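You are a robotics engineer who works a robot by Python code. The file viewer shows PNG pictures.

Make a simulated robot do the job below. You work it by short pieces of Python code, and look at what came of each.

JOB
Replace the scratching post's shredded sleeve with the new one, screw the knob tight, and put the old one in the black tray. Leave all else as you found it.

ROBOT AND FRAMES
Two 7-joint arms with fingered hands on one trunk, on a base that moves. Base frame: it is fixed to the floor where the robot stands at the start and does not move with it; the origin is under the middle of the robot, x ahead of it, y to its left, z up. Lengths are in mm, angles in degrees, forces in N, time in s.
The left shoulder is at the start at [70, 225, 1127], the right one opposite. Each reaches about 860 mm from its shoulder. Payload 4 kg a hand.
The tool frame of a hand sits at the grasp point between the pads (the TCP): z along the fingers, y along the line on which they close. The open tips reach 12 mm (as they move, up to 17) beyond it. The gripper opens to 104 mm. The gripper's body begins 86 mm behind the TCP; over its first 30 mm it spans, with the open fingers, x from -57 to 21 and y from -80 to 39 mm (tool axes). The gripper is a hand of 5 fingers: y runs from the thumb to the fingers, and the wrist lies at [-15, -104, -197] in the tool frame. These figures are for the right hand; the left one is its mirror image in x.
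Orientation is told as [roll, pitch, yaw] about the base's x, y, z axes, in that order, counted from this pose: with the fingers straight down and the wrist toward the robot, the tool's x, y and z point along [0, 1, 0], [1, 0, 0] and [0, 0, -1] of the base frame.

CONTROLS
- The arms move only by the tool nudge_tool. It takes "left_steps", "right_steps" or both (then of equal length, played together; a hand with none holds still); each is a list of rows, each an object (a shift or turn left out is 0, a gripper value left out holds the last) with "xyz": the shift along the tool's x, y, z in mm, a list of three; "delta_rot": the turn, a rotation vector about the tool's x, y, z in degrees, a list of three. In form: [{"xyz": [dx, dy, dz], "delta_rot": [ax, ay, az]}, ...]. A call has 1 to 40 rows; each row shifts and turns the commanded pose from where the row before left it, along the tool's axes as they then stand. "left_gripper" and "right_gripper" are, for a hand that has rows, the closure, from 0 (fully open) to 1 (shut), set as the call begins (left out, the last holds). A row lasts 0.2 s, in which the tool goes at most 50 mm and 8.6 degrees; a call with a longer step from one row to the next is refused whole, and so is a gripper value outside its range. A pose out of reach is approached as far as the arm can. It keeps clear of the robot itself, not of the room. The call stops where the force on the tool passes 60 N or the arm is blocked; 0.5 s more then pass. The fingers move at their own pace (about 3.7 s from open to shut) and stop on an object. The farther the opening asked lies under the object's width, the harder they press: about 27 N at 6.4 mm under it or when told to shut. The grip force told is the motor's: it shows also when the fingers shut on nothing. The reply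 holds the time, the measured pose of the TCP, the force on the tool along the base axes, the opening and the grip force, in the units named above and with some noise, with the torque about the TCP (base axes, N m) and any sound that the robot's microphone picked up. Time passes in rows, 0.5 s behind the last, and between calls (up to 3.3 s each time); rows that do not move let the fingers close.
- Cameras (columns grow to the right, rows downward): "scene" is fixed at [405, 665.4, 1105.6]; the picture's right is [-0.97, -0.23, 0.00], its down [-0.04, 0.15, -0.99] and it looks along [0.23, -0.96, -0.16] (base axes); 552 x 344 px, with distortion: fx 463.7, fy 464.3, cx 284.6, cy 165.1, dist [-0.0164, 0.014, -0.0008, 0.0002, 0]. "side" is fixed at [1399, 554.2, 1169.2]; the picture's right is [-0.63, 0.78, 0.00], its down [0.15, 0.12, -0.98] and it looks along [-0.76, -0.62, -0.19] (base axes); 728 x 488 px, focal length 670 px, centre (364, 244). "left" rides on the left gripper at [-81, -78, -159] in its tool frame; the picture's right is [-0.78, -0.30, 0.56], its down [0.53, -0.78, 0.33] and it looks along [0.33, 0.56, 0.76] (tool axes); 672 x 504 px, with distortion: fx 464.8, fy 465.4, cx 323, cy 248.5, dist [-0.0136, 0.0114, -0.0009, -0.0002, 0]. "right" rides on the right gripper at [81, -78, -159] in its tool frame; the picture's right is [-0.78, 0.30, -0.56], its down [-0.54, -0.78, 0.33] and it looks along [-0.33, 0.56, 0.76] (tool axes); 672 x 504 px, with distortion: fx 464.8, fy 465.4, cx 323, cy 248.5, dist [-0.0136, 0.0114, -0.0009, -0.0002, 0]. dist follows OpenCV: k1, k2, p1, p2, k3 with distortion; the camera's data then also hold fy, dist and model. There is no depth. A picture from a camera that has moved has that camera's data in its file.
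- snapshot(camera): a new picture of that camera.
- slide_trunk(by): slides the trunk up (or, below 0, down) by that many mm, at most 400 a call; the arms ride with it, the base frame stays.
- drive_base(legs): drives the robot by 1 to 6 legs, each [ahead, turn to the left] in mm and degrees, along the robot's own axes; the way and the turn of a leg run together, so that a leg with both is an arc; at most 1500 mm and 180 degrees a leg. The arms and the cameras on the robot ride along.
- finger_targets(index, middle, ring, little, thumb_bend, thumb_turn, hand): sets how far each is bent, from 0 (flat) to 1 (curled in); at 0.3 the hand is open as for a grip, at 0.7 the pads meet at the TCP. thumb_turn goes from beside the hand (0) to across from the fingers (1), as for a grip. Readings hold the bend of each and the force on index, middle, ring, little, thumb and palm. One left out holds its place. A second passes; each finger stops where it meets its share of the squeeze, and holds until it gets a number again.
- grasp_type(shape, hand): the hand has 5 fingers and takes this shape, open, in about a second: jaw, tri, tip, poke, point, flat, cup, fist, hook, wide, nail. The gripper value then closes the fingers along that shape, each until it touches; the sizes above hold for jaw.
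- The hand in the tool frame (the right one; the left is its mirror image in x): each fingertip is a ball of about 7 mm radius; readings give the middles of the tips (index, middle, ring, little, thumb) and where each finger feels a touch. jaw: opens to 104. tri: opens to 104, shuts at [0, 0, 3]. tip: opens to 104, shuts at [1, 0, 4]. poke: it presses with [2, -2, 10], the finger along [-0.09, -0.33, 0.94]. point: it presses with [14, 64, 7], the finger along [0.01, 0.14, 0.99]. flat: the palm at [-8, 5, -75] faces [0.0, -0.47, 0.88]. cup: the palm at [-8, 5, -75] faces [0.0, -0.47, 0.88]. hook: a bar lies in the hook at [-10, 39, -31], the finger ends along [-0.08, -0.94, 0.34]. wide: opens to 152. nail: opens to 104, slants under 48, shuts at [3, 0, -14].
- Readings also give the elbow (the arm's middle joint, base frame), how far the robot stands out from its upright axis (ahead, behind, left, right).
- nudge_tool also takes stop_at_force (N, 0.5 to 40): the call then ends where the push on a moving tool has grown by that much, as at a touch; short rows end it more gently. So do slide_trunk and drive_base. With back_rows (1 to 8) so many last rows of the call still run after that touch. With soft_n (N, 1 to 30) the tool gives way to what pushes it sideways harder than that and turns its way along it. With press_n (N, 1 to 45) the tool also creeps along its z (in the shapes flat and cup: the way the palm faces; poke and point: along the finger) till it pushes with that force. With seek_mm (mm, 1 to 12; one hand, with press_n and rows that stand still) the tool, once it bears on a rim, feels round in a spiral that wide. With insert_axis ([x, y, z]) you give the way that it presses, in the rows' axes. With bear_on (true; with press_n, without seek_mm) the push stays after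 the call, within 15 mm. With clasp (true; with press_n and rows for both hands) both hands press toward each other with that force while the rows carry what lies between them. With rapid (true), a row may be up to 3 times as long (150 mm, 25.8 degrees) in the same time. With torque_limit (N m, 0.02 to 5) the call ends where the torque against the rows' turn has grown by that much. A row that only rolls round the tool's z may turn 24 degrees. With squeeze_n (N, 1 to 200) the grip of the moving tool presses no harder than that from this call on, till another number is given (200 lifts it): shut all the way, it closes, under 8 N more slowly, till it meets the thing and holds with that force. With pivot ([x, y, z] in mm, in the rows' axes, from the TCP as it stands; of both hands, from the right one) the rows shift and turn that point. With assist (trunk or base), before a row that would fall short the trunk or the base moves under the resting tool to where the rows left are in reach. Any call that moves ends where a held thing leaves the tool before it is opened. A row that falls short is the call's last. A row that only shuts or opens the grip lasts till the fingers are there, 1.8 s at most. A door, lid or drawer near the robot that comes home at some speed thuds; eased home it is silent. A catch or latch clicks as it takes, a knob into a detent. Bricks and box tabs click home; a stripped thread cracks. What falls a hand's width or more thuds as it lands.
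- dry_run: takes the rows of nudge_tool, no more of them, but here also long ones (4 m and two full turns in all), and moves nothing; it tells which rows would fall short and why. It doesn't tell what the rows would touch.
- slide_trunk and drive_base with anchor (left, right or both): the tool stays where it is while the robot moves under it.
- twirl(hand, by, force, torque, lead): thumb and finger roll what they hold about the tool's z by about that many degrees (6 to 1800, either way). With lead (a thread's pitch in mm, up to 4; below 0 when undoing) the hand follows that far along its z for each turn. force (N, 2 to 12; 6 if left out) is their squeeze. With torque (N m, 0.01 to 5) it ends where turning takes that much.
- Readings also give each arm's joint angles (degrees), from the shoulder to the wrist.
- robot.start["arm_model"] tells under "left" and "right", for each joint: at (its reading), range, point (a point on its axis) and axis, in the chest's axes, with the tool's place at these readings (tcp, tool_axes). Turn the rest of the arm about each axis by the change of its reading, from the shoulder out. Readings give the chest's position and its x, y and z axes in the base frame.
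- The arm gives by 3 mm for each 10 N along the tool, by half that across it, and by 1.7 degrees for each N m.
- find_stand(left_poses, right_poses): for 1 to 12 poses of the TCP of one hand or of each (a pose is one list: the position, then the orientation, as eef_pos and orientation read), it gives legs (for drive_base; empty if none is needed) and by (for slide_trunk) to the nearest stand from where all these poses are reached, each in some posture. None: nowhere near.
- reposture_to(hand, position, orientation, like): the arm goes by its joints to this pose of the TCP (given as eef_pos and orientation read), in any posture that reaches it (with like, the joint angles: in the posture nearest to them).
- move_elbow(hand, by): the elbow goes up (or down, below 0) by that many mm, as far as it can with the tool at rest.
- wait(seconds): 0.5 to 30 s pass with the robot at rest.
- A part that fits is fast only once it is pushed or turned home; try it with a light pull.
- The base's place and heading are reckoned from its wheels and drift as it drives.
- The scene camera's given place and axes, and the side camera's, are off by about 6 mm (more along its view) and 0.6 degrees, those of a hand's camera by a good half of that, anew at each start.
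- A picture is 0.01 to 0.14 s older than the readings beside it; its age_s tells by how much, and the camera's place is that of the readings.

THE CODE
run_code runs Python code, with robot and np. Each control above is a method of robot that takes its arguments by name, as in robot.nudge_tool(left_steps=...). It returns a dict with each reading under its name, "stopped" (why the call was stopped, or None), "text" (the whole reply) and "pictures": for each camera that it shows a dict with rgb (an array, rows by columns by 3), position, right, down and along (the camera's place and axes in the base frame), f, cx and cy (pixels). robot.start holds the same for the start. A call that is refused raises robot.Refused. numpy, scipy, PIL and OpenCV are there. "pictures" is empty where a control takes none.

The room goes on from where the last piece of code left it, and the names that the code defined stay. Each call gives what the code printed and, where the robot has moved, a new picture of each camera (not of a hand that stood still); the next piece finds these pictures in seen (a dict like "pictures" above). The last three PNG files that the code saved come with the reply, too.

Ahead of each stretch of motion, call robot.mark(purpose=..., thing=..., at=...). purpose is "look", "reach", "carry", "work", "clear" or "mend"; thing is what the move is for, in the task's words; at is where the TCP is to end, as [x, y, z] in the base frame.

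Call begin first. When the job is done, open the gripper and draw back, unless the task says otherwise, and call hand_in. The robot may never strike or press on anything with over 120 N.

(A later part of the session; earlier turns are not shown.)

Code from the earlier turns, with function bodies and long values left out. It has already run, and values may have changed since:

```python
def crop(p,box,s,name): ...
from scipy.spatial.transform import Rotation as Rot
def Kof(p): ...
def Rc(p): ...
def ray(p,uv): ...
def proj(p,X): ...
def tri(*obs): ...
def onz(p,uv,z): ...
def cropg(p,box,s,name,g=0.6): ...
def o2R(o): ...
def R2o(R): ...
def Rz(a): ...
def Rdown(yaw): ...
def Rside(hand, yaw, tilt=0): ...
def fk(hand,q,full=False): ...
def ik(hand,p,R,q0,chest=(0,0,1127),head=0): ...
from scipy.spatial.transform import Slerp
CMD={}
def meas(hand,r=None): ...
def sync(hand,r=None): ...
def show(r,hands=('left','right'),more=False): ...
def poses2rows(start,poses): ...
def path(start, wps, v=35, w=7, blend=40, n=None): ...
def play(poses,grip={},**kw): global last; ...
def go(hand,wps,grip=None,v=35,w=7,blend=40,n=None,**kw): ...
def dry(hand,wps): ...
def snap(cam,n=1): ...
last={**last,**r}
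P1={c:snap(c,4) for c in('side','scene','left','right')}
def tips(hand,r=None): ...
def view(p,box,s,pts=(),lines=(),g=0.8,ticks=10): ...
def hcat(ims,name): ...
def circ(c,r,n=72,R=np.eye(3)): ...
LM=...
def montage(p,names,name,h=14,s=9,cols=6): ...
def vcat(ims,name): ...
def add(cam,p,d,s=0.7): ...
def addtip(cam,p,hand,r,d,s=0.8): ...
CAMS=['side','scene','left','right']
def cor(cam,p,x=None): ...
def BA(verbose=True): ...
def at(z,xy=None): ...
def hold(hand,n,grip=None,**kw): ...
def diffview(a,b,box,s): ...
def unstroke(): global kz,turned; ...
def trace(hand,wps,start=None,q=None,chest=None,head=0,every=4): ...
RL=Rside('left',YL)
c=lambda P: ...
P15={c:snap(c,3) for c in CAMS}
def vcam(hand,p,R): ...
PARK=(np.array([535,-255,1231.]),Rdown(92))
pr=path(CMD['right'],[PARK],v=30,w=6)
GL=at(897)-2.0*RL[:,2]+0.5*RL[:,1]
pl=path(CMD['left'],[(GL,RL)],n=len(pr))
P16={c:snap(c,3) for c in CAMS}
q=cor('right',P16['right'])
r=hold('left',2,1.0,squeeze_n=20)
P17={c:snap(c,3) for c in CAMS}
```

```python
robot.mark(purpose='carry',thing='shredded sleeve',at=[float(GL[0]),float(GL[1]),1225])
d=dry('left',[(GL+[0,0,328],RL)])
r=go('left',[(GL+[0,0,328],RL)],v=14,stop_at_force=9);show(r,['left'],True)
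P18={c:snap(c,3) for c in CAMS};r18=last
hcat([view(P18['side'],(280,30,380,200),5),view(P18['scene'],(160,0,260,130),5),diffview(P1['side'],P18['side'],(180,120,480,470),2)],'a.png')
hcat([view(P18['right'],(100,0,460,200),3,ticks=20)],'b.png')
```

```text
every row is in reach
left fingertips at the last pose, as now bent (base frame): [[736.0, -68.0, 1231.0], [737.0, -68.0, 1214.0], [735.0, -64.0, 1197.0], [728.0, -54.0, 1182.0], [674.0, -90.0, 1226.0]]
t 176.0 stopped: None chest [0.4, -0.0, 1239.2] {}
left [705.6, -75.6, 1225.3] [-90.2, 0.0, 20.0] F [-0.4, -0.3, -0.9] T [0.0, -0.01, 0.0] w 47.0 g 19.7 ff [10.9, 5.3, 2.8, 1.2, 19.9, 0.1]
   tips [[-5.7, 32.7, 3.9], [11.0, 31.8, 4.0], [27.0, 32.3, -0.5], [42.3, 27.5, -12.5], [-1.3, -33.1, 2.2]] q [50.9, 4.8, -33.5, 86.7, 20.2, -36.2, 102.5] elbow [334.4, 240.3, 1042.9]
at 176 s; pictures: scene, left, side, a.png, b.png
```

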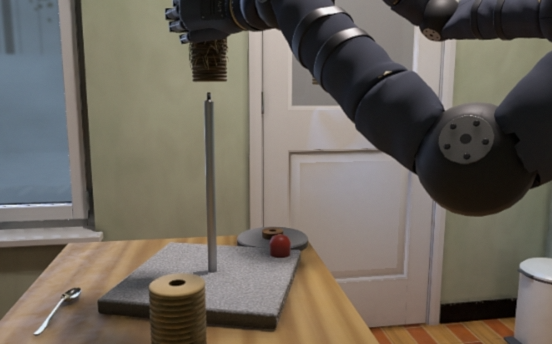

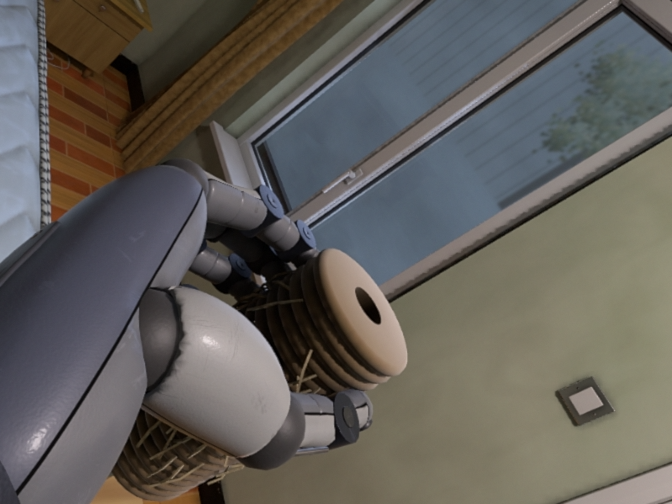

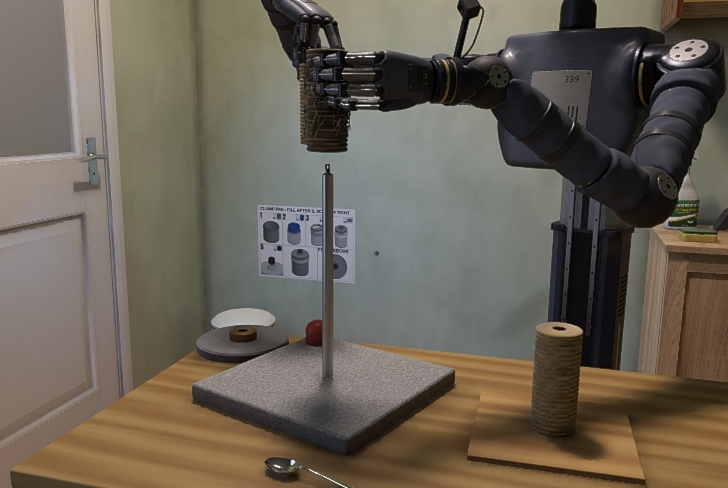

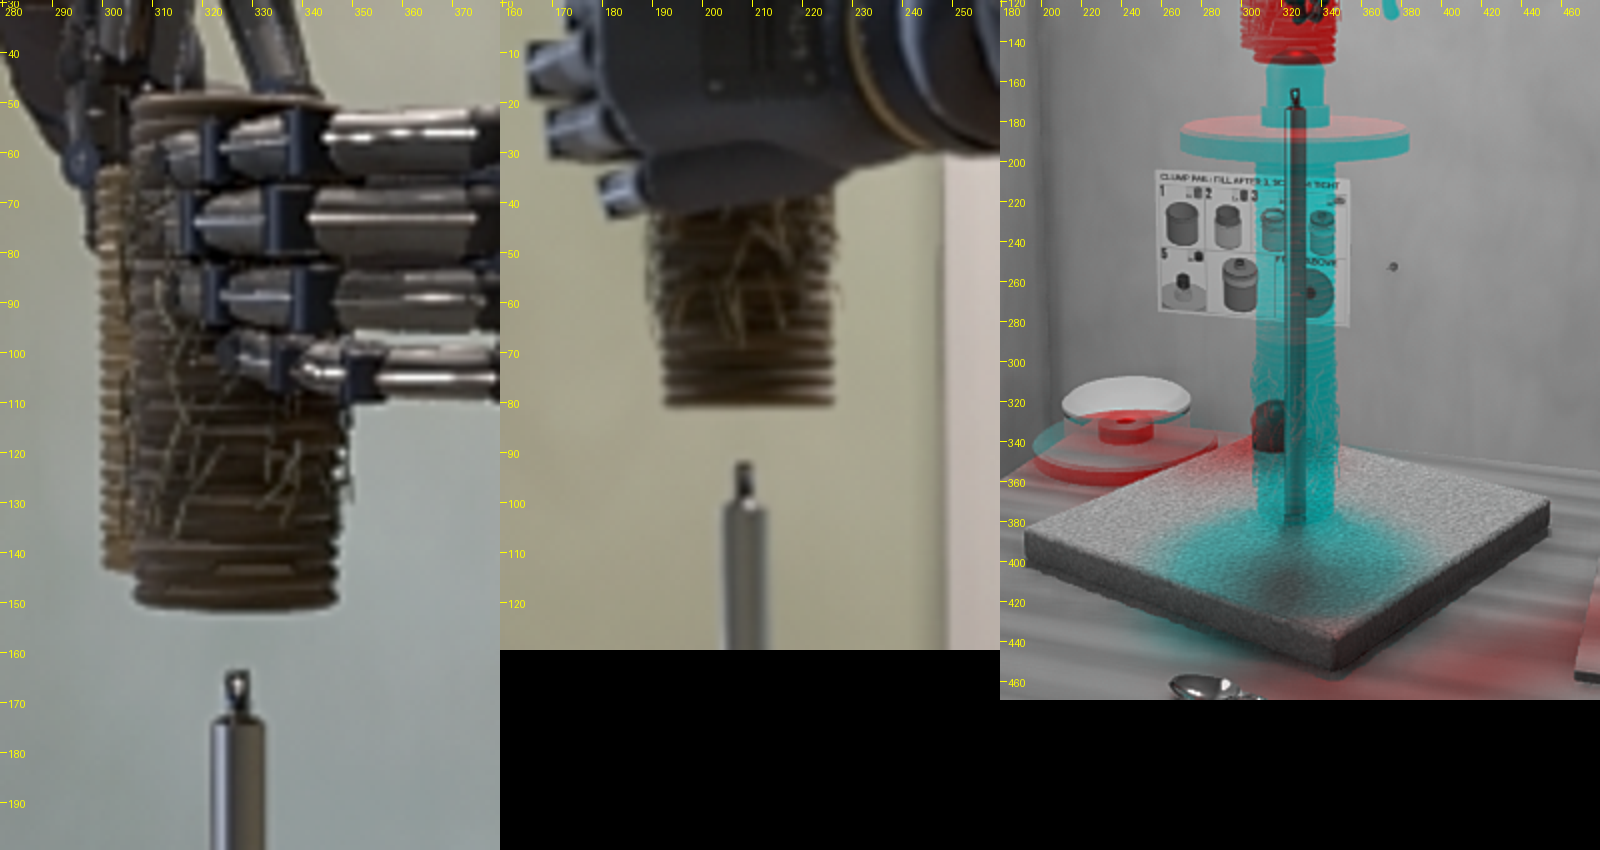

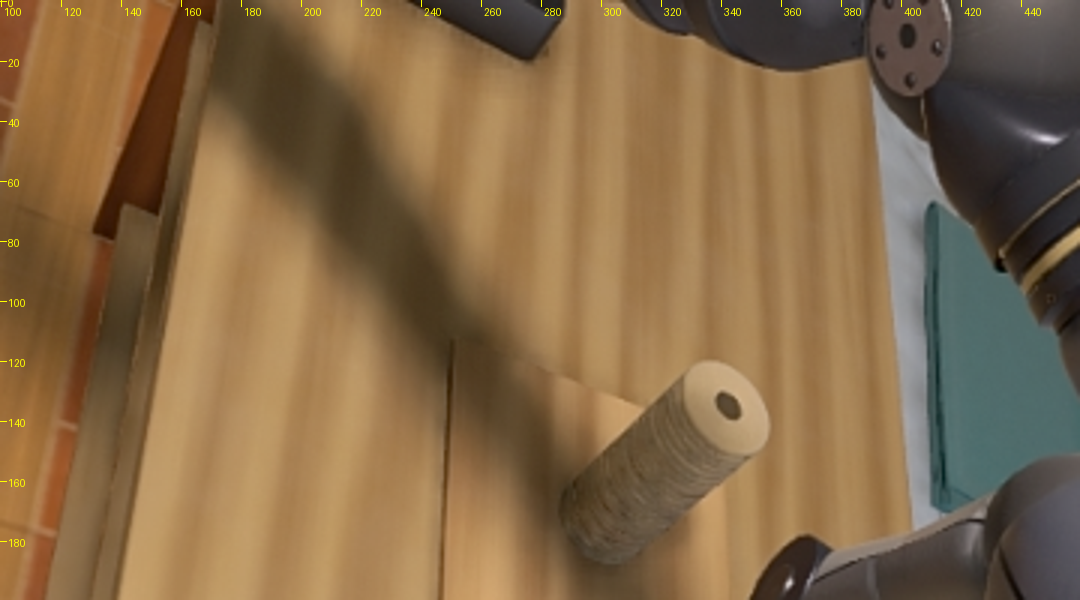

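```python
q=cor('right',P18['right']);c0=onz(q,(276,20),760);print(c0,[ (h,proj(q,c0+[0,0,h])) for h in (40,50,60)],onz(q,(235,0),760))
print('wall',onz(q,(392,14),0),onz(q,(555,120),0))
HOV=(np.array([330,540,1020.]),Rdown(24))
Rm=Slerp([0,1],Rot.from_matrix([RL,HOV[1]]))
wl=[((655,30,1225),Rm(0.1).as_matrix()),((500,330,1110),Rm(0.62).as_matrix()),HOV]
trace('left',wl,every=2);d=dry('left',wl)
```

```text
[422.1 547.3 760. ] [(40, array([285.4,   5.9])), (50, array([287.8,   2.3])), (60, array([290.3,  -1.4]))] [339.1 506.9 760. ]
wall [ 854.7 2417.8    0. ] [2400.7 3036.1    0. ]
0 [ 699.7  -61.4 1225. ] q [ 51.   7. -34.  89.  22. -38. 102.] elb [ 335.  255. 1043.] wr [ 534.   88. 1214.] 0.0
2 [ 667.     5.3 1224.7] q [ 49.  19. -32. 101.  30. -47. 100.] elb [ 320.  322. 1045.] wr [ 501.  155. 1234.] 0.0
4 [ 628.2   82.  1205.1] q [ 47.  34. -29. 112.  41. -56.  96.] elb [ 287.  399. 1061.] wr [ 463.  226. 1250.] 0.0
6 [ 589.4  157.  1176.3] q [ 44.  48. -26. 118.  52. -61.  90.] elb [ 240.  465. 1088.] wr [ 428.  287. 1259.] 0.0
8 [ 550.6  232.  1147.6] q [ 37.  63. -21. 122.  63. -62.  83.] elb [ 179.  516. 1127.] wr [ 396.  342. 1266.] 0.0
10 [ 511.7  306.9 1118.8] q [ 26.  83. -17. 123.  72. -54.  75.] elb [ 108.  552. 1206.] wr [ 367.  391. 1267.] 0.0
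12 [ 463.1  375.6 1090.5] q [ 28. 106. -33. 125.  80. -38.  69.] elb [  46.  545. 1319.] wr [ 329.  430. 1261.] 0.0
14 [ 409.9  441.3 1062.3] q [ 30. 119. -46. 127.  79. -30.  61.] elb [   9.  522. 1372.] wr [ 288.  464. 1248.] 0.0
16 [ 356.6  507.1 1034.1] q [ 31. 126. -58. 127.  71. -25.  58.] elb [ -13.  503. 1398.] wr [ 248.  496. 1229.] 0.0
18 [ 330.  540. 1020.] q [ 32. 127. -64. 126.  64. -24.  59.] elb [ -22.  499. 1401.] wr [ 228.  511. 1217.] 0.0
every row is in reach
left fingertips at the last pose, as now bent (base frame): [[361.0, 547.0, 1016.0], [354.0, 563.0, 1016.0], [348.0, 577.0, 1020.0], [338.0, 590.0, 1032.0], [300.0, 525.0, 1017.0]]
at 176 s; pictures: scene, side
```

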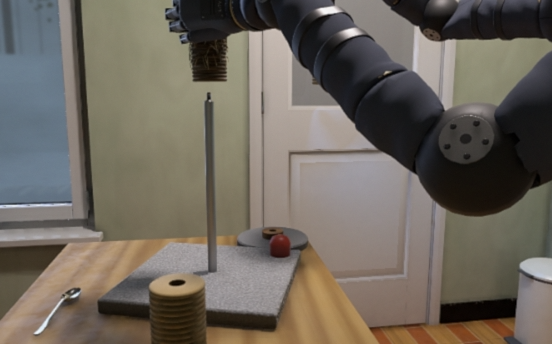

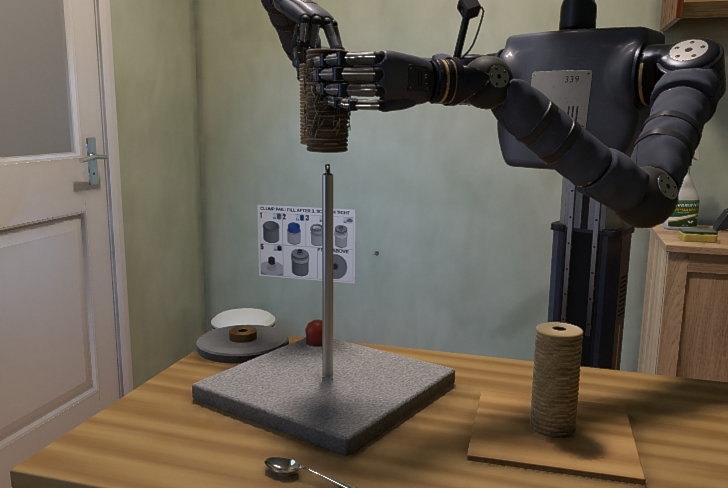

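```python
HOV=(np.array([318,560,990.]),Rdown(24))
wl=[((655,30,1225),Rm(0.1).as_matrix()),((510,350,1100),Rm(0.62).as_matrix()),HOV]
d=dry('left',wl)
robot.mark(purpose='carry',thing='shredded sleeve',at=[325,575,795])
if 'every row is in reach' in d:
    r=go('left',wl,v=38,w=7,blend=80);show(r,['left'],True)
P19={c:snap(c,3) for c in CAMS};r19=last
view(P19['left'],(0,0,672,504),2,ticks=50,g=.65).save('a.png')
```

```text
every row is in reach
left fingertips at the last pose, as now bent (base frame): [[349.0, 567.0, 986.0], [342.0, 583.0, 986.0], [336.0, 597.0, 990.0], [326.0, 610.0, 1002.0], [288.0, 545.0, 987.0]]
t 181.4 stopped: None chest [0.3, -0.4, 1240.0] {}
left [316.7, 558.9, 990.0] [0.0, 0.2, 23.9] F [-0.1, -0.4, -2.5] T [-0.06, -0.01, 0.01] w 46.4 g 19.7 ff [11.0, 5.4, 3.0, 0.8, 20.2, 0.0]
   tips [[-5.7, 32.7, 3.9], [11.0, 31.8, 4.0], [27.0, 32.3, -0.5], [43.3, 28.2, -13.4], [0.2, -32.7, 2.8]] q [32.1, 125.3, -70.9, 122.6, 56.2, -18.8, 62.5] elbow [-19.7, 505.6, 1390.0]
at 181 s; pictures: scene, left, side, a.png
```

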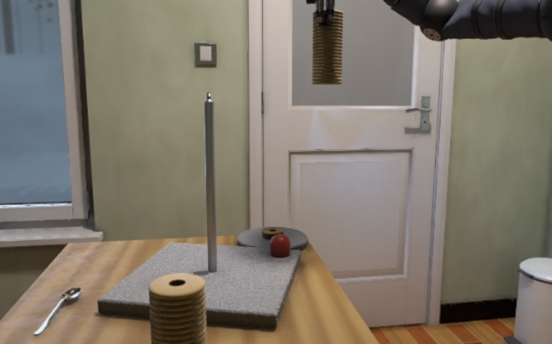

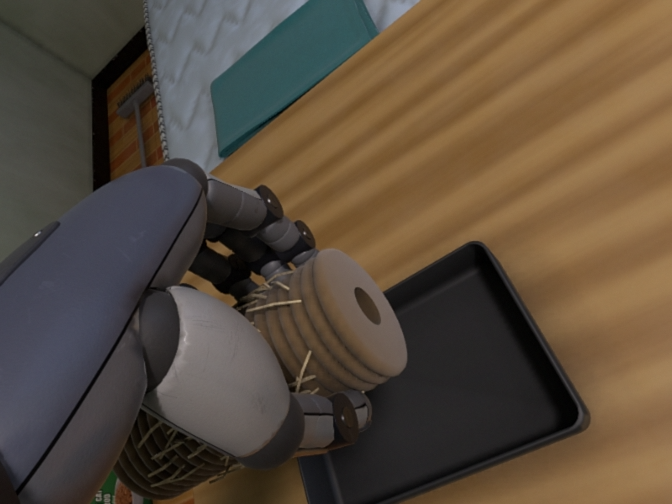

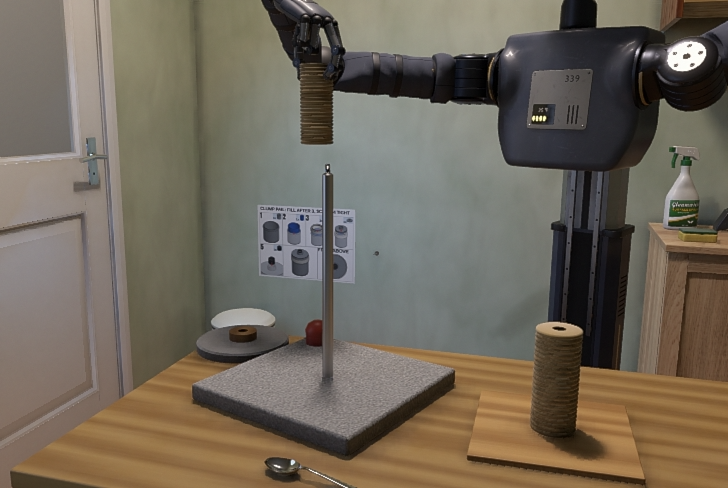

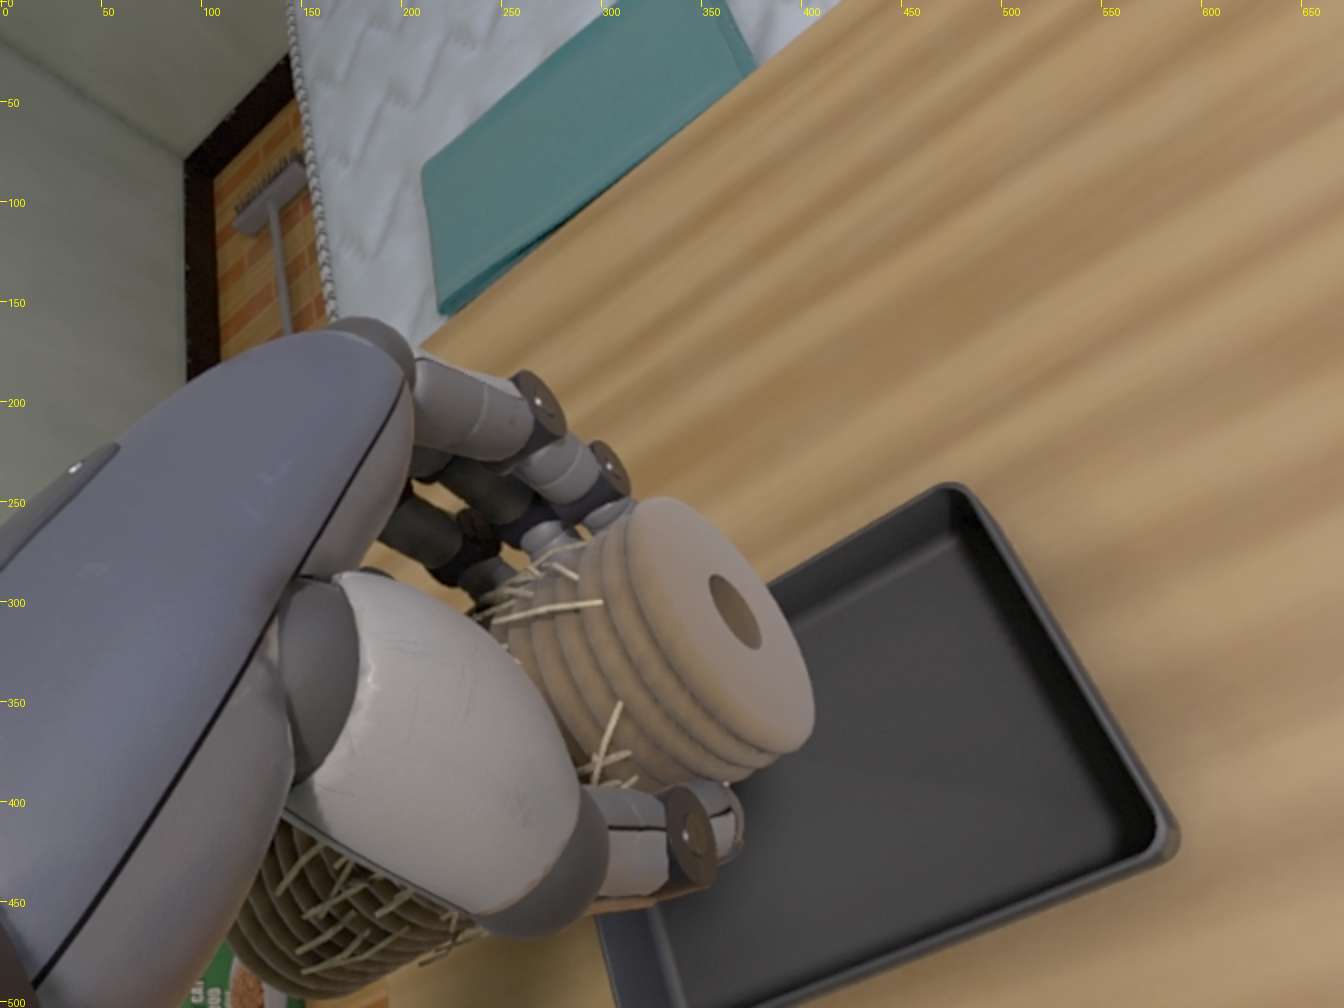

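```python
ql=cor('left',P19['left']);qr=cor('right',P19['right'])
print(tri((ql,(476,240)),(qr,(288,3))))
for z in (800,810):
    print(z,[onz(ql,uv,z).round(0) for uv in [(478,238),(594,426),(384,290),(298,458),(309,503),(388,503)]])
print([onz(ql,uv,764).round(0) for uv in [(477,270),(560,425),(326,460),(341,503)]])
view(qr,(100,0,460,200),3,ticks=20).save('a.png')
```

```text
(array([422.2, 542.2, 811.7]), [1.0, 1.0])
800 [array([428., 543., 800.]), array([289., 481., 800.]), array([395., 627., 800.]), array([255., 708., 800.]), array([223., 694., 800.]), array([231., 623., 800.])]
810 [array([423., 541., 810.]), array([289., 480., 810.]), array([391., 622., 810.]), array([256., 701., 810.]), array([224., 687., 810.]), array([232., 618., 810.])]
[array([414., 556., 764.]), array([290., 506., 764.]), array([254., 703., 764.]), array([221., 686., 764.])]
at 181 s; pictures: a.png
```

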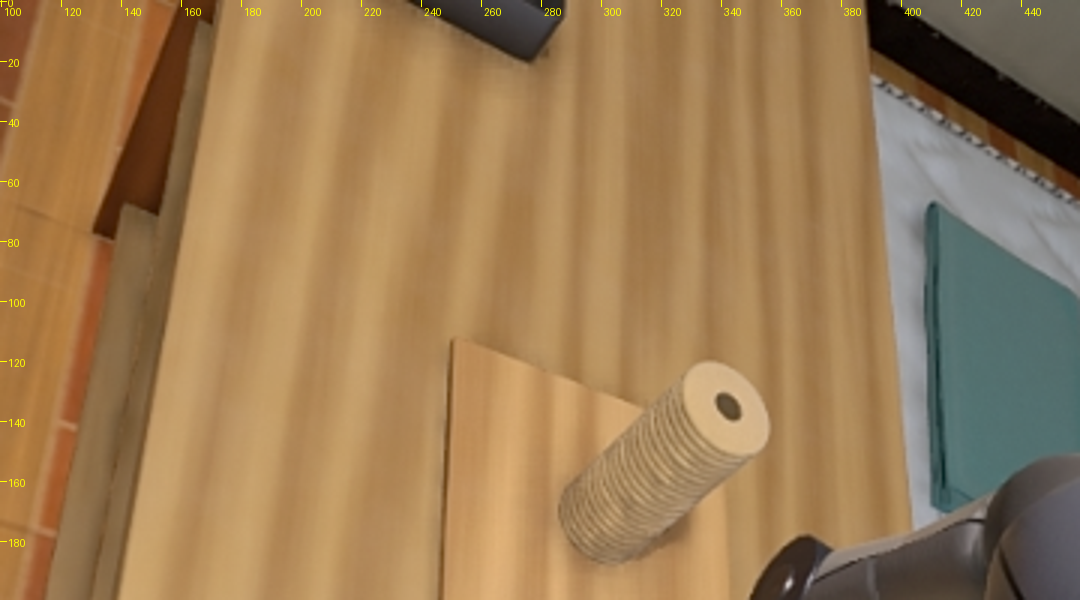

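```python
TR=np.array([329.,567.]);RT=Rdown(23)
robot.mark(purpose='carry',thing='shredded sleeve',at=[329,567,793])
r=go('left',[(at(900,TR),RT),(at(812,TR),RT)],v=30);show(r,['left'])
P20={c:snap(c,2) for c in ['left']}
r=go('left',[(at(786,TR),RT)],v=3,stop_at_force=2.5);show(r,['left'],True)
P21={c:snap(c,2) for c in ['left']}
hcat([view(P20['left'],(0,0,672,504),1,ticks=50,g=.6),view(P21['left'],(0,0,672,504),1,ticks=50,g=.6)],'a.png')
```

```text
t 183.5 stopped: None chest [0.3, -0.4, 1240.0] {}
left [328.5, 565.4, 810.7] [0.3, 0.1, 22.9] F [0.3, -0.5, -1.3] T [-0.04, -0.03, 0.0] w 46.4 g 20.2 ff [10.9, 5.3, 3.0, 0.7, 20.4, 0.1]
t 185.8 stopped: stopped in row 9 (left hand): the force on the tool changed by as much as was asked; the commanded pose now lies on the row's line, as far along as the tool got chest [0.3, -0.5, 1240.0] {}
left [328.8, 565.7, 794.3] [0.4, 0.1, 22.9] F [0.3, -0.2, -0.7] T [0.0, -0.03, -0.02] w 46.3 g 20.1 ff [10.7, 5.0, 3.5, 1.3, 20.5, 0.1]
   tips [[-6.2, 31.7, 4.3], [11.0, 31.8, 4.0], [27.0, 32.3, -0.5], [43.3, 28.2, -13.4], [0.4, -33.1, 2.6]] q [59.9, 97.1, -114.6, 103.2, 0.3, -20.6, 105.2] elbow [50.1, 554.3, 1245.0]
at 186 s; pictures: scene, left, side, a.png
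```

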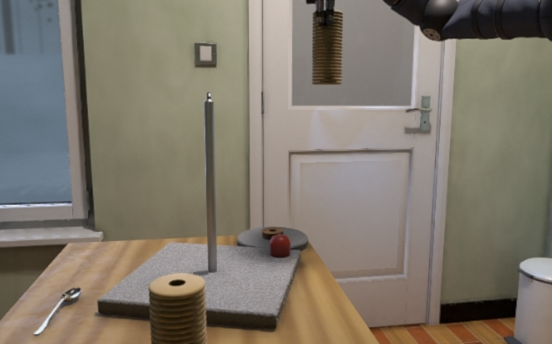

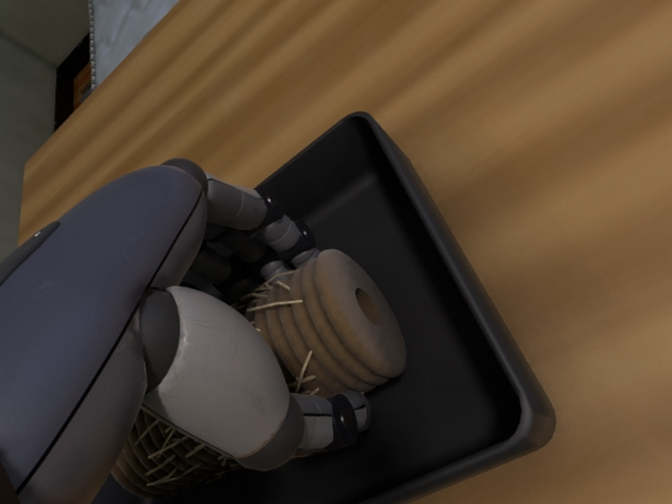

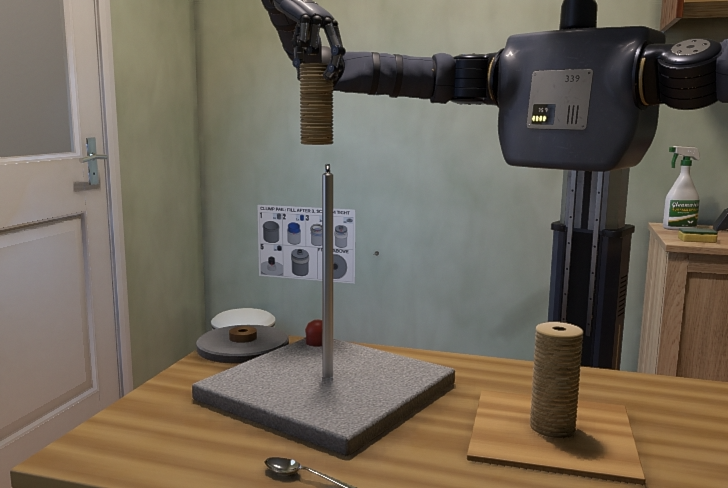

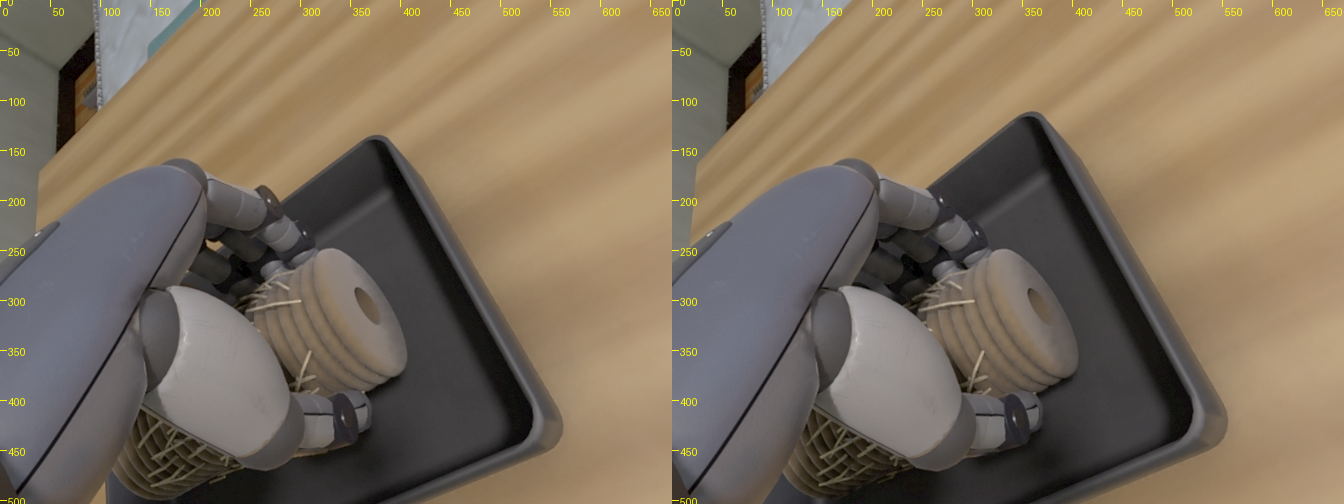

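```python
p,R=CMD['left']
robot.mark(purpose='clear',thing='shredded sleeve',at=[329,566,900])
r=play({'left':[(p+[0,0,-1],R)]*5},{'left':0.34});show(r,['left'])
r=go('left',[(p+[0,0,105],R)],v=30);show(r,['left'],True)
P22={c:snap(c,2) for c in ['left']}
NEW=LM['new'][:2].copy();RN=Rside('left',-52)
GN=at(881,NEW)-2.0*RN[:,2]+0.5*RN[:,1];preN=GN-80*RN[:,2]
Rm=Slerp([0,1],Rot.from_matrix([R,RN]))
wl=[((470,400,935),Rm(0.6).as_matrix()),(preN,RN)]
w2=[(GN,RN),(GN+[0,0,60],RN),((690,20,1228),Rside('left',-66)),(GL+[0,0,328],RL),(GL,RL)]
trace('left',wl+w2,every=3);d=dry('left',wl+w2)
```

```text
t 187.1 stopped: None chest [0.2, -0.6, 1240.0] {}
left [328.9, 565.8, 792.7] [0.0, 0.2, 23.0] F [0.6, -0.5, -0.3] T [0.0, 0.03, 0.02] w 69.7 g 0.0 ff [0.0, 0.0, 0.1, 0.1, 0.1, 0.0]
t 189.1 stopped: None chest [0.2, -0.6, 1240.0] {}
left [328.7, 566.8, 898.9] [0.0, 0.2, 23.0] F [-0.6, 0.5, 0.6] T [-0.02, 0.0, -0.02] w 70.1 g 0.0 ff [0.0, 0.0, 0.0, 0.1, 0.0, 0.1]
   tips [[-6.2, 40.6, 4.0], [11.1, 42.8, 4.9], [28.5, 41.5, 0.1], [42.3, 43.7, -12.5], [0.0, -43.0, 3.6]] q [43.6, 110.8, -87.4, 114.5, 34.0, -20.6, 74.7] elbow [3.9, 540.5, 1310.5]
0 [336.  557.3 901.1] q [ 44. 110. -87. 115.  35. -20.  76.] elb [   4.  541. 1310.] wr [ 230.  537. 1097.] 0.0
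3 [393.3 490.  915.6] q [ 55. 106. -94. 114.  37.  -9.  87.] elb [  10.  547. 1280.] wr [ 251.  525. 1085.] 0.0
6 [457.9 414.3 931.4] q [ 111.  102. -145.  111.  -31.   -3.  164.] elb [  21.  549. 1204.] wr [ 281.  493. 1043.] 0.1
7 [479.6 390.1 928.6] q [ 111.  100. -145.  114.  -30.   -7.  170.] elb [  35.  552. 1209.] wr [ 291.  473. 1052.] 31.5
8 [501.6 367.  917.3] q [ 112.   97. -145.  116.  -23.  -10.  170.] elb [  48.  553. 1214.] wr [ 301.  457. 1061.] 71.2
9 [523.6 344.  905. ] q [ 113.   96. -145.  117.  -17.  -11.  170.] elb [  57.  554. 1217.] wr [ 309.  447. 1070.] 113.3
10 [545.7 321.  892.6] q [ 114.   95. -145.  118.  -11.  -11.  170.] elb [  63.  554. 1219.] wr [ 316.  441. 1079.] 156.6
11 [569.  295.  883.4] q [ 116.   93. -145.  118.   -5.  -10.  170.] elb [  70.  555. 1222.] wr [ 324.  435. 1088.] 198.5
12 [595.2 262.5 881. ] q [  1.  28. -11.  82. -10.  15. 127.] elb [ 92. 375. 947.] wr [392. 354. 866.] 0.0
15 [623.7 213.1 971.8] q [  7.  32. -18.  96.  -7.  -3. 130.] elb [124. 396. 963.] wr [422. 309. 957.] 0.0
18 [ 650.5  134.9 1075.6] q [ 25.  36. -31. 103.   1. -19. 131.] elb [200. 408. 998.] wr [ 459.  249. 1061.] 0.0
21 [ 677.4   56.7 1179.3] q [ 45.  31. -41. 102.  13. -31. 127.] elb [ 286.  384. 1048.] wr [ 496.  187. 1164.] 0.0
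24 [ 701.6  -48.1 1224.6] q [ 58.  18. -48.  90.  16. -33. 124.] elb [ 346.  310. 1080.] wr [ 533.   98. 1210.] 0.0
27 [ 706.2  -74.7 1118.1] q [ 47.  12. -47.  81.   5. -20. 124.] elb [ 317.  277. 1027.] wr [ 541.   75. 1103.] 0.0
30 [706.2 -74.7 985.4] q [ 36.   5. -41.  65.  -3.  -1. 119.] elb [277. 239. 983.] wr [541.  75. 970.] 0.0
33 [706.2 -74.7 897. ] q [ 35.  -2. -36.  43.  -5.  16. 113.] elb [274. 200. 981.] wr [541.  75. 882.] 0.0
left hand would fall short: row 1, 2, 3, 4, 5 (row 1: joint 3 at its end (1 is at the shoulder); short by 20.0 mm and 5.0 degrees; another posture of the arm reaches the last pose; with assist the robot looks for a place from which the rows are in reach)
left fingertips at the last pose, as now bent (base frame): [[747.0, -62.0, 909.0], [748.0, -61.0, 892.0], [747.0, -58.0, 875.0], [744.0, -45.0, 861.0], [668.0, -90.0, 903.0]]
at 189 s; pictures: scene, left, side
```

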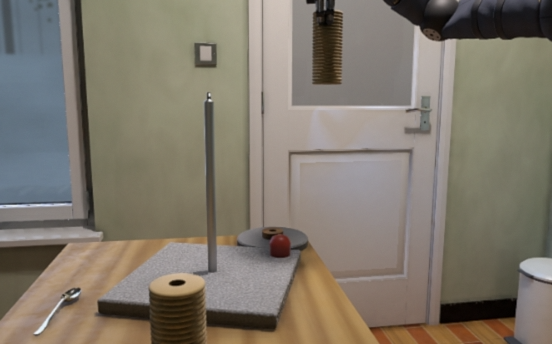

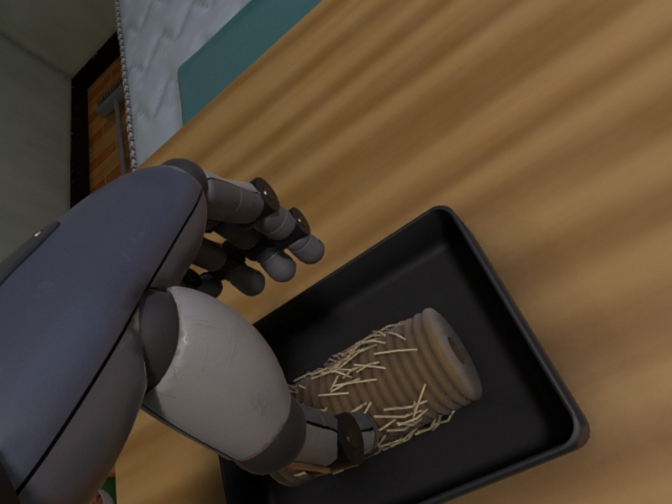

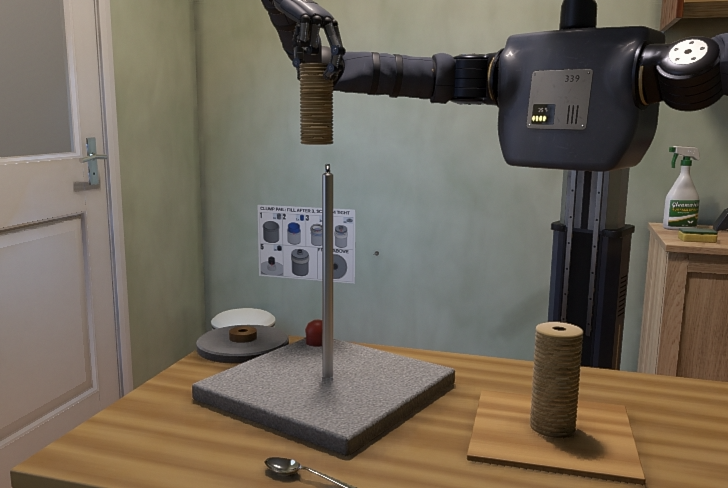

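```python
ch=np.array(last['chest position']);q0=np.array(last['left_joint angles'])
preN=GN-95*RN[:,2]+[0,0,15]
for like in ([20,50,-45,85,40,30,90],[10,40,-25,85,10,20,110],[30,55,-60,85,45,40,90]):
    q1,e=ik('left',preN,RN,np.array(like,float),ch);print('target',q1,e)
    for t in np.linspace(0,1,7):
        P_,R_,J=fk('left',q0+(q1-q0)*t,True);P_=P_+ch;J=J+ch
        T=P_+np.array([[-6,60,10],[50,60,-15],[0,-62,10],[58,40,-80]])@R_.T
        print('  ',P_.round(0),'low',T[:,2].min().round(0),'dnew',np.linalg.norm(T[:,:2]-NEW,axis=1).min().round(0),'elb',J[3].round(0),'wr',J[5].round(0))
    trace('left',w2,start=(preN,RN),q=q1,every=4)
```

```text
target [  0.7  51.6 -31.8  87.3  56.9  25.8  82.1] 0.00837177983105772
   [328. 567. 899.] low 889.0 dnew 419.0 elb [   3.  540. 1312.] wr [ 226.  540. 1096.]
   [399. 500. 884.] low 872.0 dnew 318.0 elb [  48.  552. 1277.] wr [ 277.  522. 1070.]
   [455. 427. 876.] low 863.0 dnew 223.0 elb [  82.  555. 1233.] wr [ 317.  497. 1038.]
   [498. 361. 878.] low 861.0 dnew 144.0 elb [ 105.  548. 1181.] wr [ 346.  469. 1002.]
   [529. 314. 887.] low 859.0 dnew 94.0 elb [ 113.  532. 1127.] wr [362. 442. 964.]
   [550. 297. 897.] low 857.0 dnew 81.0 elb [ 108.  508. 1074.] wr [365. 419. 924.]
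   [557. 311. 896.] low 838.0 dnew 106.0 elb [  89.  476. 1027.] wr [354. 402. 881.]
0 [565.9 300.  893.8] q [  2.  49. -32.  87.  57.  24.  81.] elb [  96.  468. 1018.] wr [362. 391. 879.] 0.0
4 [619.3 225.9 953.2] q [  5.  32. -17.  93.  55.   1.  67.] elb [116. 394. 960.] wr [417. 319. 938.] 0.0
8 [ 653.8  125.3 1088.3] q [ 18.  13.  -9. 104.  36. -30.  74.] elb [188. 298. 940.] wr [ 463.  241. 1073.] 0.0
12 [ 688.5   21.  1217.2] q [ 39.   2. -13.  98.  27. -46.  80.] elb [292. 229. 995.] wr [ 512.  158. 1202.] 0.0
16 [ 706.2  -74.7 1155.4] q [ 39.  -5. -20.  84.  26. -32.  77.] elb [289. 187. 996.] wr [ 541.   75. 1140.] 0.0
20 [706.2 -74.7 983.1] q [ 36.   4. -40.  64.  40.  -1.  75.] elb [275. 236. 981.] wr [541.  75. 968.] 0.0
23 [706.2 -74.7 897. ] q [ 41.   3. -56.  43.  39.  19.  88.] elb [295. 225. 997.] wr [541.  75. 882.] 0.0
target [ -6.2  39.9 -12.8  87.3  16.1  17.6 111.4] 0.0008231021747967168
   [328. 567. 899.] low 889.0 dnew 419.0 elb [   3.  540. 1312.] wr [ 226.  540. 1096.]
   [420. 492. 890.] low 875.0 dnew 299.0 elb [  56.  554. 1269.] wr [ 291.  512. 1071.]
   [487. 406. 888.] low 870.0 dnew 188.0 elb [  94.  553. 1214.] wr [ 340.  477. 1040.]
   [531. 333. 895.] low 877.0 dnew 106.0 elb [ 114.  540. 1151.] wr [ 371.  442. 1007.]
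   [557. 289. 907.] low 883.0 dnew 64.0 elb [ 114.  514. 1087.] wr [385. 417. 971.]
   [568. 283. 911.] low 874.0 dnew 67.0 elb [  96.  478. 1030.] wr [381. 404. 930.]
   [557. 311. 896.] low 838.0 dnew 106.0 elb [ 62. 433. 983.] wr [354. 402. 881.]
0 [565.9 300.  893.8] q [ -4.  38. -14.  87.  16.  17. 111.] elb [ 70. 425. 977.] wr [362. 391. 879.] 0.0
4 [619.3 225.9 953.2] q [  5.  31. -16.  93.  14.   1. 108.] elb [115. 391. 958.] wr [417. 319. 938.] 0.0
8 [ 653.8  125.3 1088.3] q [ 23.  29. -24. 104.  17. -22. 109.] elb [201. 377. 977.] wr [ 463.  241. 1073.] 0.0
12 [ 688.5   21.  1217.2] q [ 46.  19. -32.  98.  23. -38. 108.] elb [ 309.  321. 1033.] wr [ 512.  158. 1202.] 0.0
16 [ 706.2  -74.7 1155.4] q [ 46.   7. -38.  84.  17. -27. 106.] elb [ 316.  253. 1021.] wr [ 541.   75. 1140.] 0.0
20 [706.2 -74.7 983.1] q [ 36.   5. -40.  64.  13.  -1. 103.] elb [276. 237. 982.] wr [541.  75. 968.] 0.0
23 [706.2 -74.7 897. ] q [ 37.  -0. -43.  43.  12.  17. 103.] elb [281. 210. 986.] wr [541.  75. 882.] 0.0
target [ 11.7  58.7 -51.4  87.3  74.   35.   73.9] 0.0029827848359338517
   [328. 567. 899.] low 889.0 dnew 419.0 elb [   3.  540. 1312.] wr [ 226.  540. 1096.]
   [386. 504. 880.] low 870.0 dnew 329.0 elb [  41.  551. 1281.] wr [ 266.  528. 1068.]
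   [436. 438. 872.] low 861.0 dnew 244.0 elb [  74.  555. 1243.] wr [ 300.  510. 1035.]
   [478. 379. 874.] low 853.0 dnew 171.0 elb [  99.  551. 1200.] wr [327. 486. 999.]
   [512. 334. 883.] low 851.0 dnew 119.0 elb [ 115.  540. 1154.] wr [344. 459. 961.]
   [540. 311. 893.] low 852.0 dnew 97.0 elb [ 122.  523. 1107.] wr [354. 431. 921.]
   [557. 311. 896.] low 838.0 dnew 106.0 elb [ 120.  498. 1062.] wr [354. 402. 881.]
0 [565.9 300.  893.8] q [ 13.  57. -51.  87.  74.  34.  72.] elb [ 125.  491. 1053.] wr [362. 391. 879.] 0.0
4 [619.3 225.9 953.2] q [ 19.  49. -45.  93.  98.  22.  43.] elb [ 156.  463. 1028.] wr [417. 319. 938.] 0.0
8 [ 653.8  125.3 1088.3] q [ 49.  50. -67. 104. 148.  27.   6.] elb [ 248.  464. 1097.] wr [ 463.  241. 1073.] 0.0
12 [ 688.5   21.  1217.2] q [ 101.   36. -111.   98.  162.   34.   29.] elb [ 343.  405. 1284.] wr [ 512.  158. 1202.] 0.0
16 [ 706.2  -74.7 1155.4] q [  94.   20. -114.   84.  152.   36.   40.] elb [ 386.  319. 1254.] wr [ 541.   75. 1140.] 0.0
20 [706.2 -74.7 983.1] q [  73.   13. -116.   64.  125.   40.   59.] elb [ 380.  279. 1139.] wr [541.  75. 968.] 0.0
23 [706.2 -74.7 897. ] q [  63.    4. -121.   43.  112.   42.   76.] elb [ 361.  229. 1084.] wr [541.  75. 882.] 0.0
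at 189 s; pictures: none, as the robot has not moved
```

```python
q1,e=ik('left',preN,RN,np.array([3,53,-36,87,61,28,80.]),ch);print(q1,e,R2o(RN))
robot.mark(purpose='reach',thing='new sleeve',at=GN.tolist())
r=robot.reposture_to(hand='left',position=preN.tolist(),orientation=R2o(RN).tolist(),like=q1.tolist());last={**last,**r};show(r,more=True)
CMD['left']=(preN.copy(),RN)
P23={c:snap(c,3) for c in CAMS};r23=last
ln=[circ(at(903.1,NEW),27.5),circ(at(767.6,NEW),27.5),circ(at(903.1,NEW),8,24)]
hcat([view(cor('left',P23['left']),(250,220,520,504),2.5,tips('left'),ln,ticks=20),view(cor('side',P23['side']),(500,280,700,450),4,tips('left'),ln,ticks=20)],'a.png')
```

```text
[  2.6  53.3 -35.6  87.3  61.3  27.7  79.6] 7.329132984446264e-05 [-90.   0.  38.]
t 191.6 stopped: None chest [1.4, 0.3, 1241.4] {}
left [556.2, 311.8, 896.0] [-89.7, 0.0, 38.0] F [0.5, -0.3, -0.1] T [-0.01, 0.0, -0.03] w 70.1 g 0.0 ff [0.0, 0.1, 0.1, 0.0, 0.1, 0.1]
   tips [[-6.2, 40.6, 4.0], [11.1, 42.8, 4.9], [28.5, 41.5, 0.1], [42.3, 43.7, -12.5], [0.0, -43.0, 3.6]] q [2.5, 53.4, -35.6, 87.4, 61.5, 27.6, 79.2] elbow [93.8, 482.8, 1032.5]
right [537.7, -256.8, 1231.6] [0.3, 0.0, 92.1] F [0.7, -1.0, -1.6] T [0.03, 0.02, -0.04] w 45.0 g 19.7 ff [10.7, 9.6, 0.0, 0.0, 20.1, 0.0]
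   tips [[9.6, 30.8, 3.3], [-7.9, 30.4, 3.5], [-25.0, -5.0, -65.5], [-37.1, -7.0, -70.9], [1.0, -33.2, 3.8]] q [91.1, 45.4, -54.7, 72.9, 114.3, -105.6, -52.2] elbow [313.8, -448.7, 1256.7]
at 192 s; pictures: scene, left, side, a.png
```

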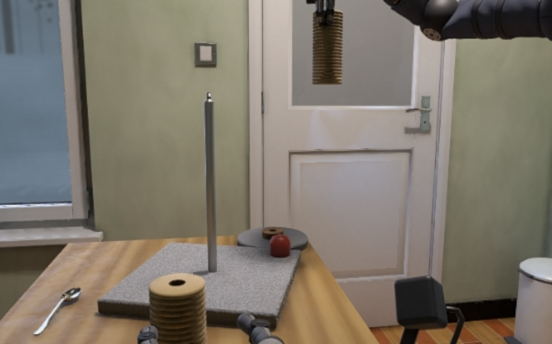

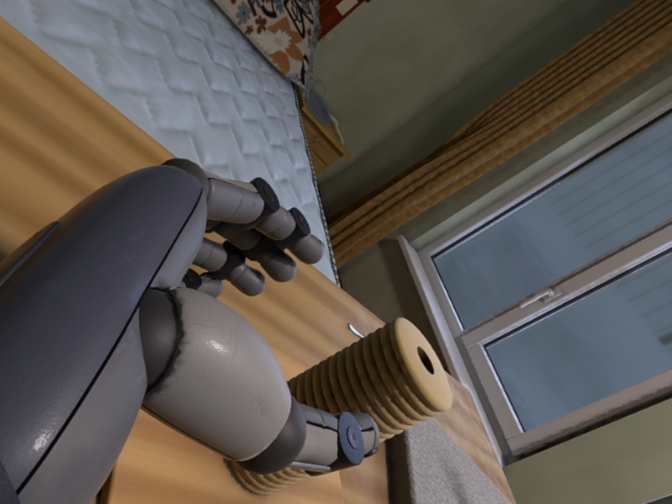

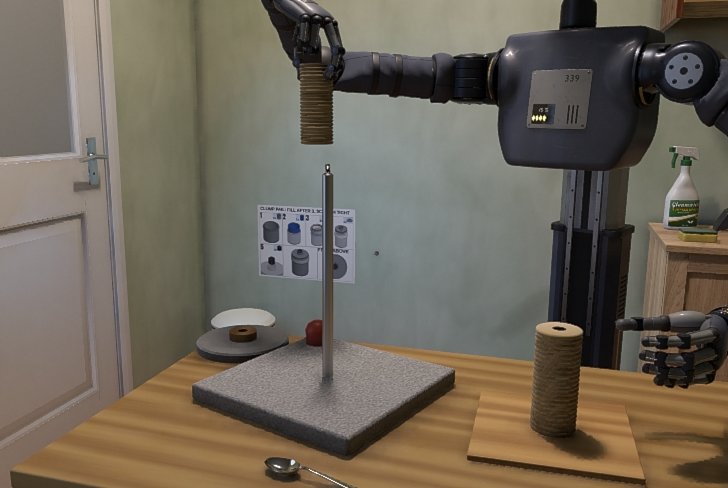

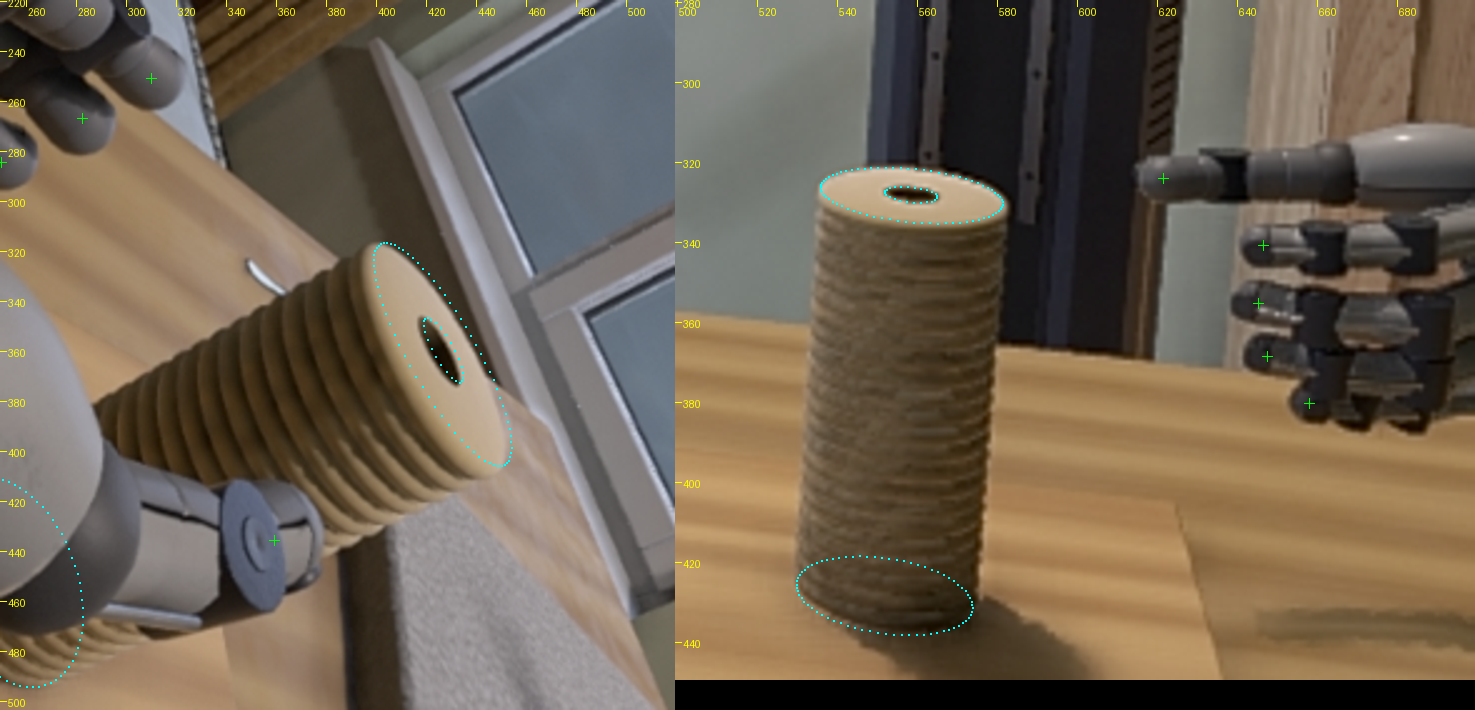

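```python
GN=at(881,NEW)-1.3*RN[:,2]+0.7*RN[:,1]
r=go('left',[(GN-40*RN[:,2],RN),(GN,RN)],grip=0.15,v=20);show(r,['left'])
r=hold('left',2,1.0,squeeze_n=20);show(r,['left'],True);print(r.get('left_touch'),r.get('left_mean force'))
P24={c:snap(c,3) for c in CAMS};r24=last
hcat([view(P18['left'],(200,180,440,460),2.5,ticks=20),view(P24['left'],(200,180,440,460),2.5,ticks=20)],'a.png')
TOP=GL+[0,0,328]
wl=[(GN+[0,0,70],RN),((680,50,1225),Rside('left',-65)),(TOP,RL)]
d=dry('left',wl+[(GL,RL)])
```

```text
t 193.5 stopped: None chest [1.4, 0.4, 1241.4] {}
left [615.5, 234.4, 881.4] [-90.2, 0.1, 38.0] F [-0.3, 0.9, 0.1] T [0.02, 0.02, 0.02] w 89.9 g 0.0 ff [0.0, 0.1, 0.1, 0.0, 0.1, 0.0]
t 196.1 stopped: None chest [1.5, 0.4, 1241.4] {}
left [615.5, 234.3, 881.4] [-90.2, 0.0, 38.0] F [0.8, -0.3, 0.5] T [0.07, -0.13, 0.0] w 47.9 g 20.0 ff [10.5, 5.9, 2.6, 0.0, 18.6, 0.0]
   tips [[-6.3, 31.1, 3.6], [11.8, 30.5, 4.6], [27.8, 31.3, -0.4], [42.2, 39.7, -12.4], [-0.2, -33.7, 3.3]] q [12.1, 38.5, -37.1, 79.3, 59.6, 21.0, 72.2] elbow [144.4, 420.7, 983.3]
[[-5.4, 27.5, 4.1], [11.4, 27.3, 3.5], [28.1, 26.7, 0.1], None, [-0.1, -29.2, 2.7]] [0.38, 0.28, 0.13]
every row is in reach
left fingertips at the last pose, as now bent (base frame): [[737.0, -68.0, 903.0], [737.0, -68.0, 885.0], [736.0, -64.0, 869.0], [740.0, -50.0, 855.0], [675.0, -89.0, 897.0]]
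at 196 s; pictures: scene, left, side, a.png
```

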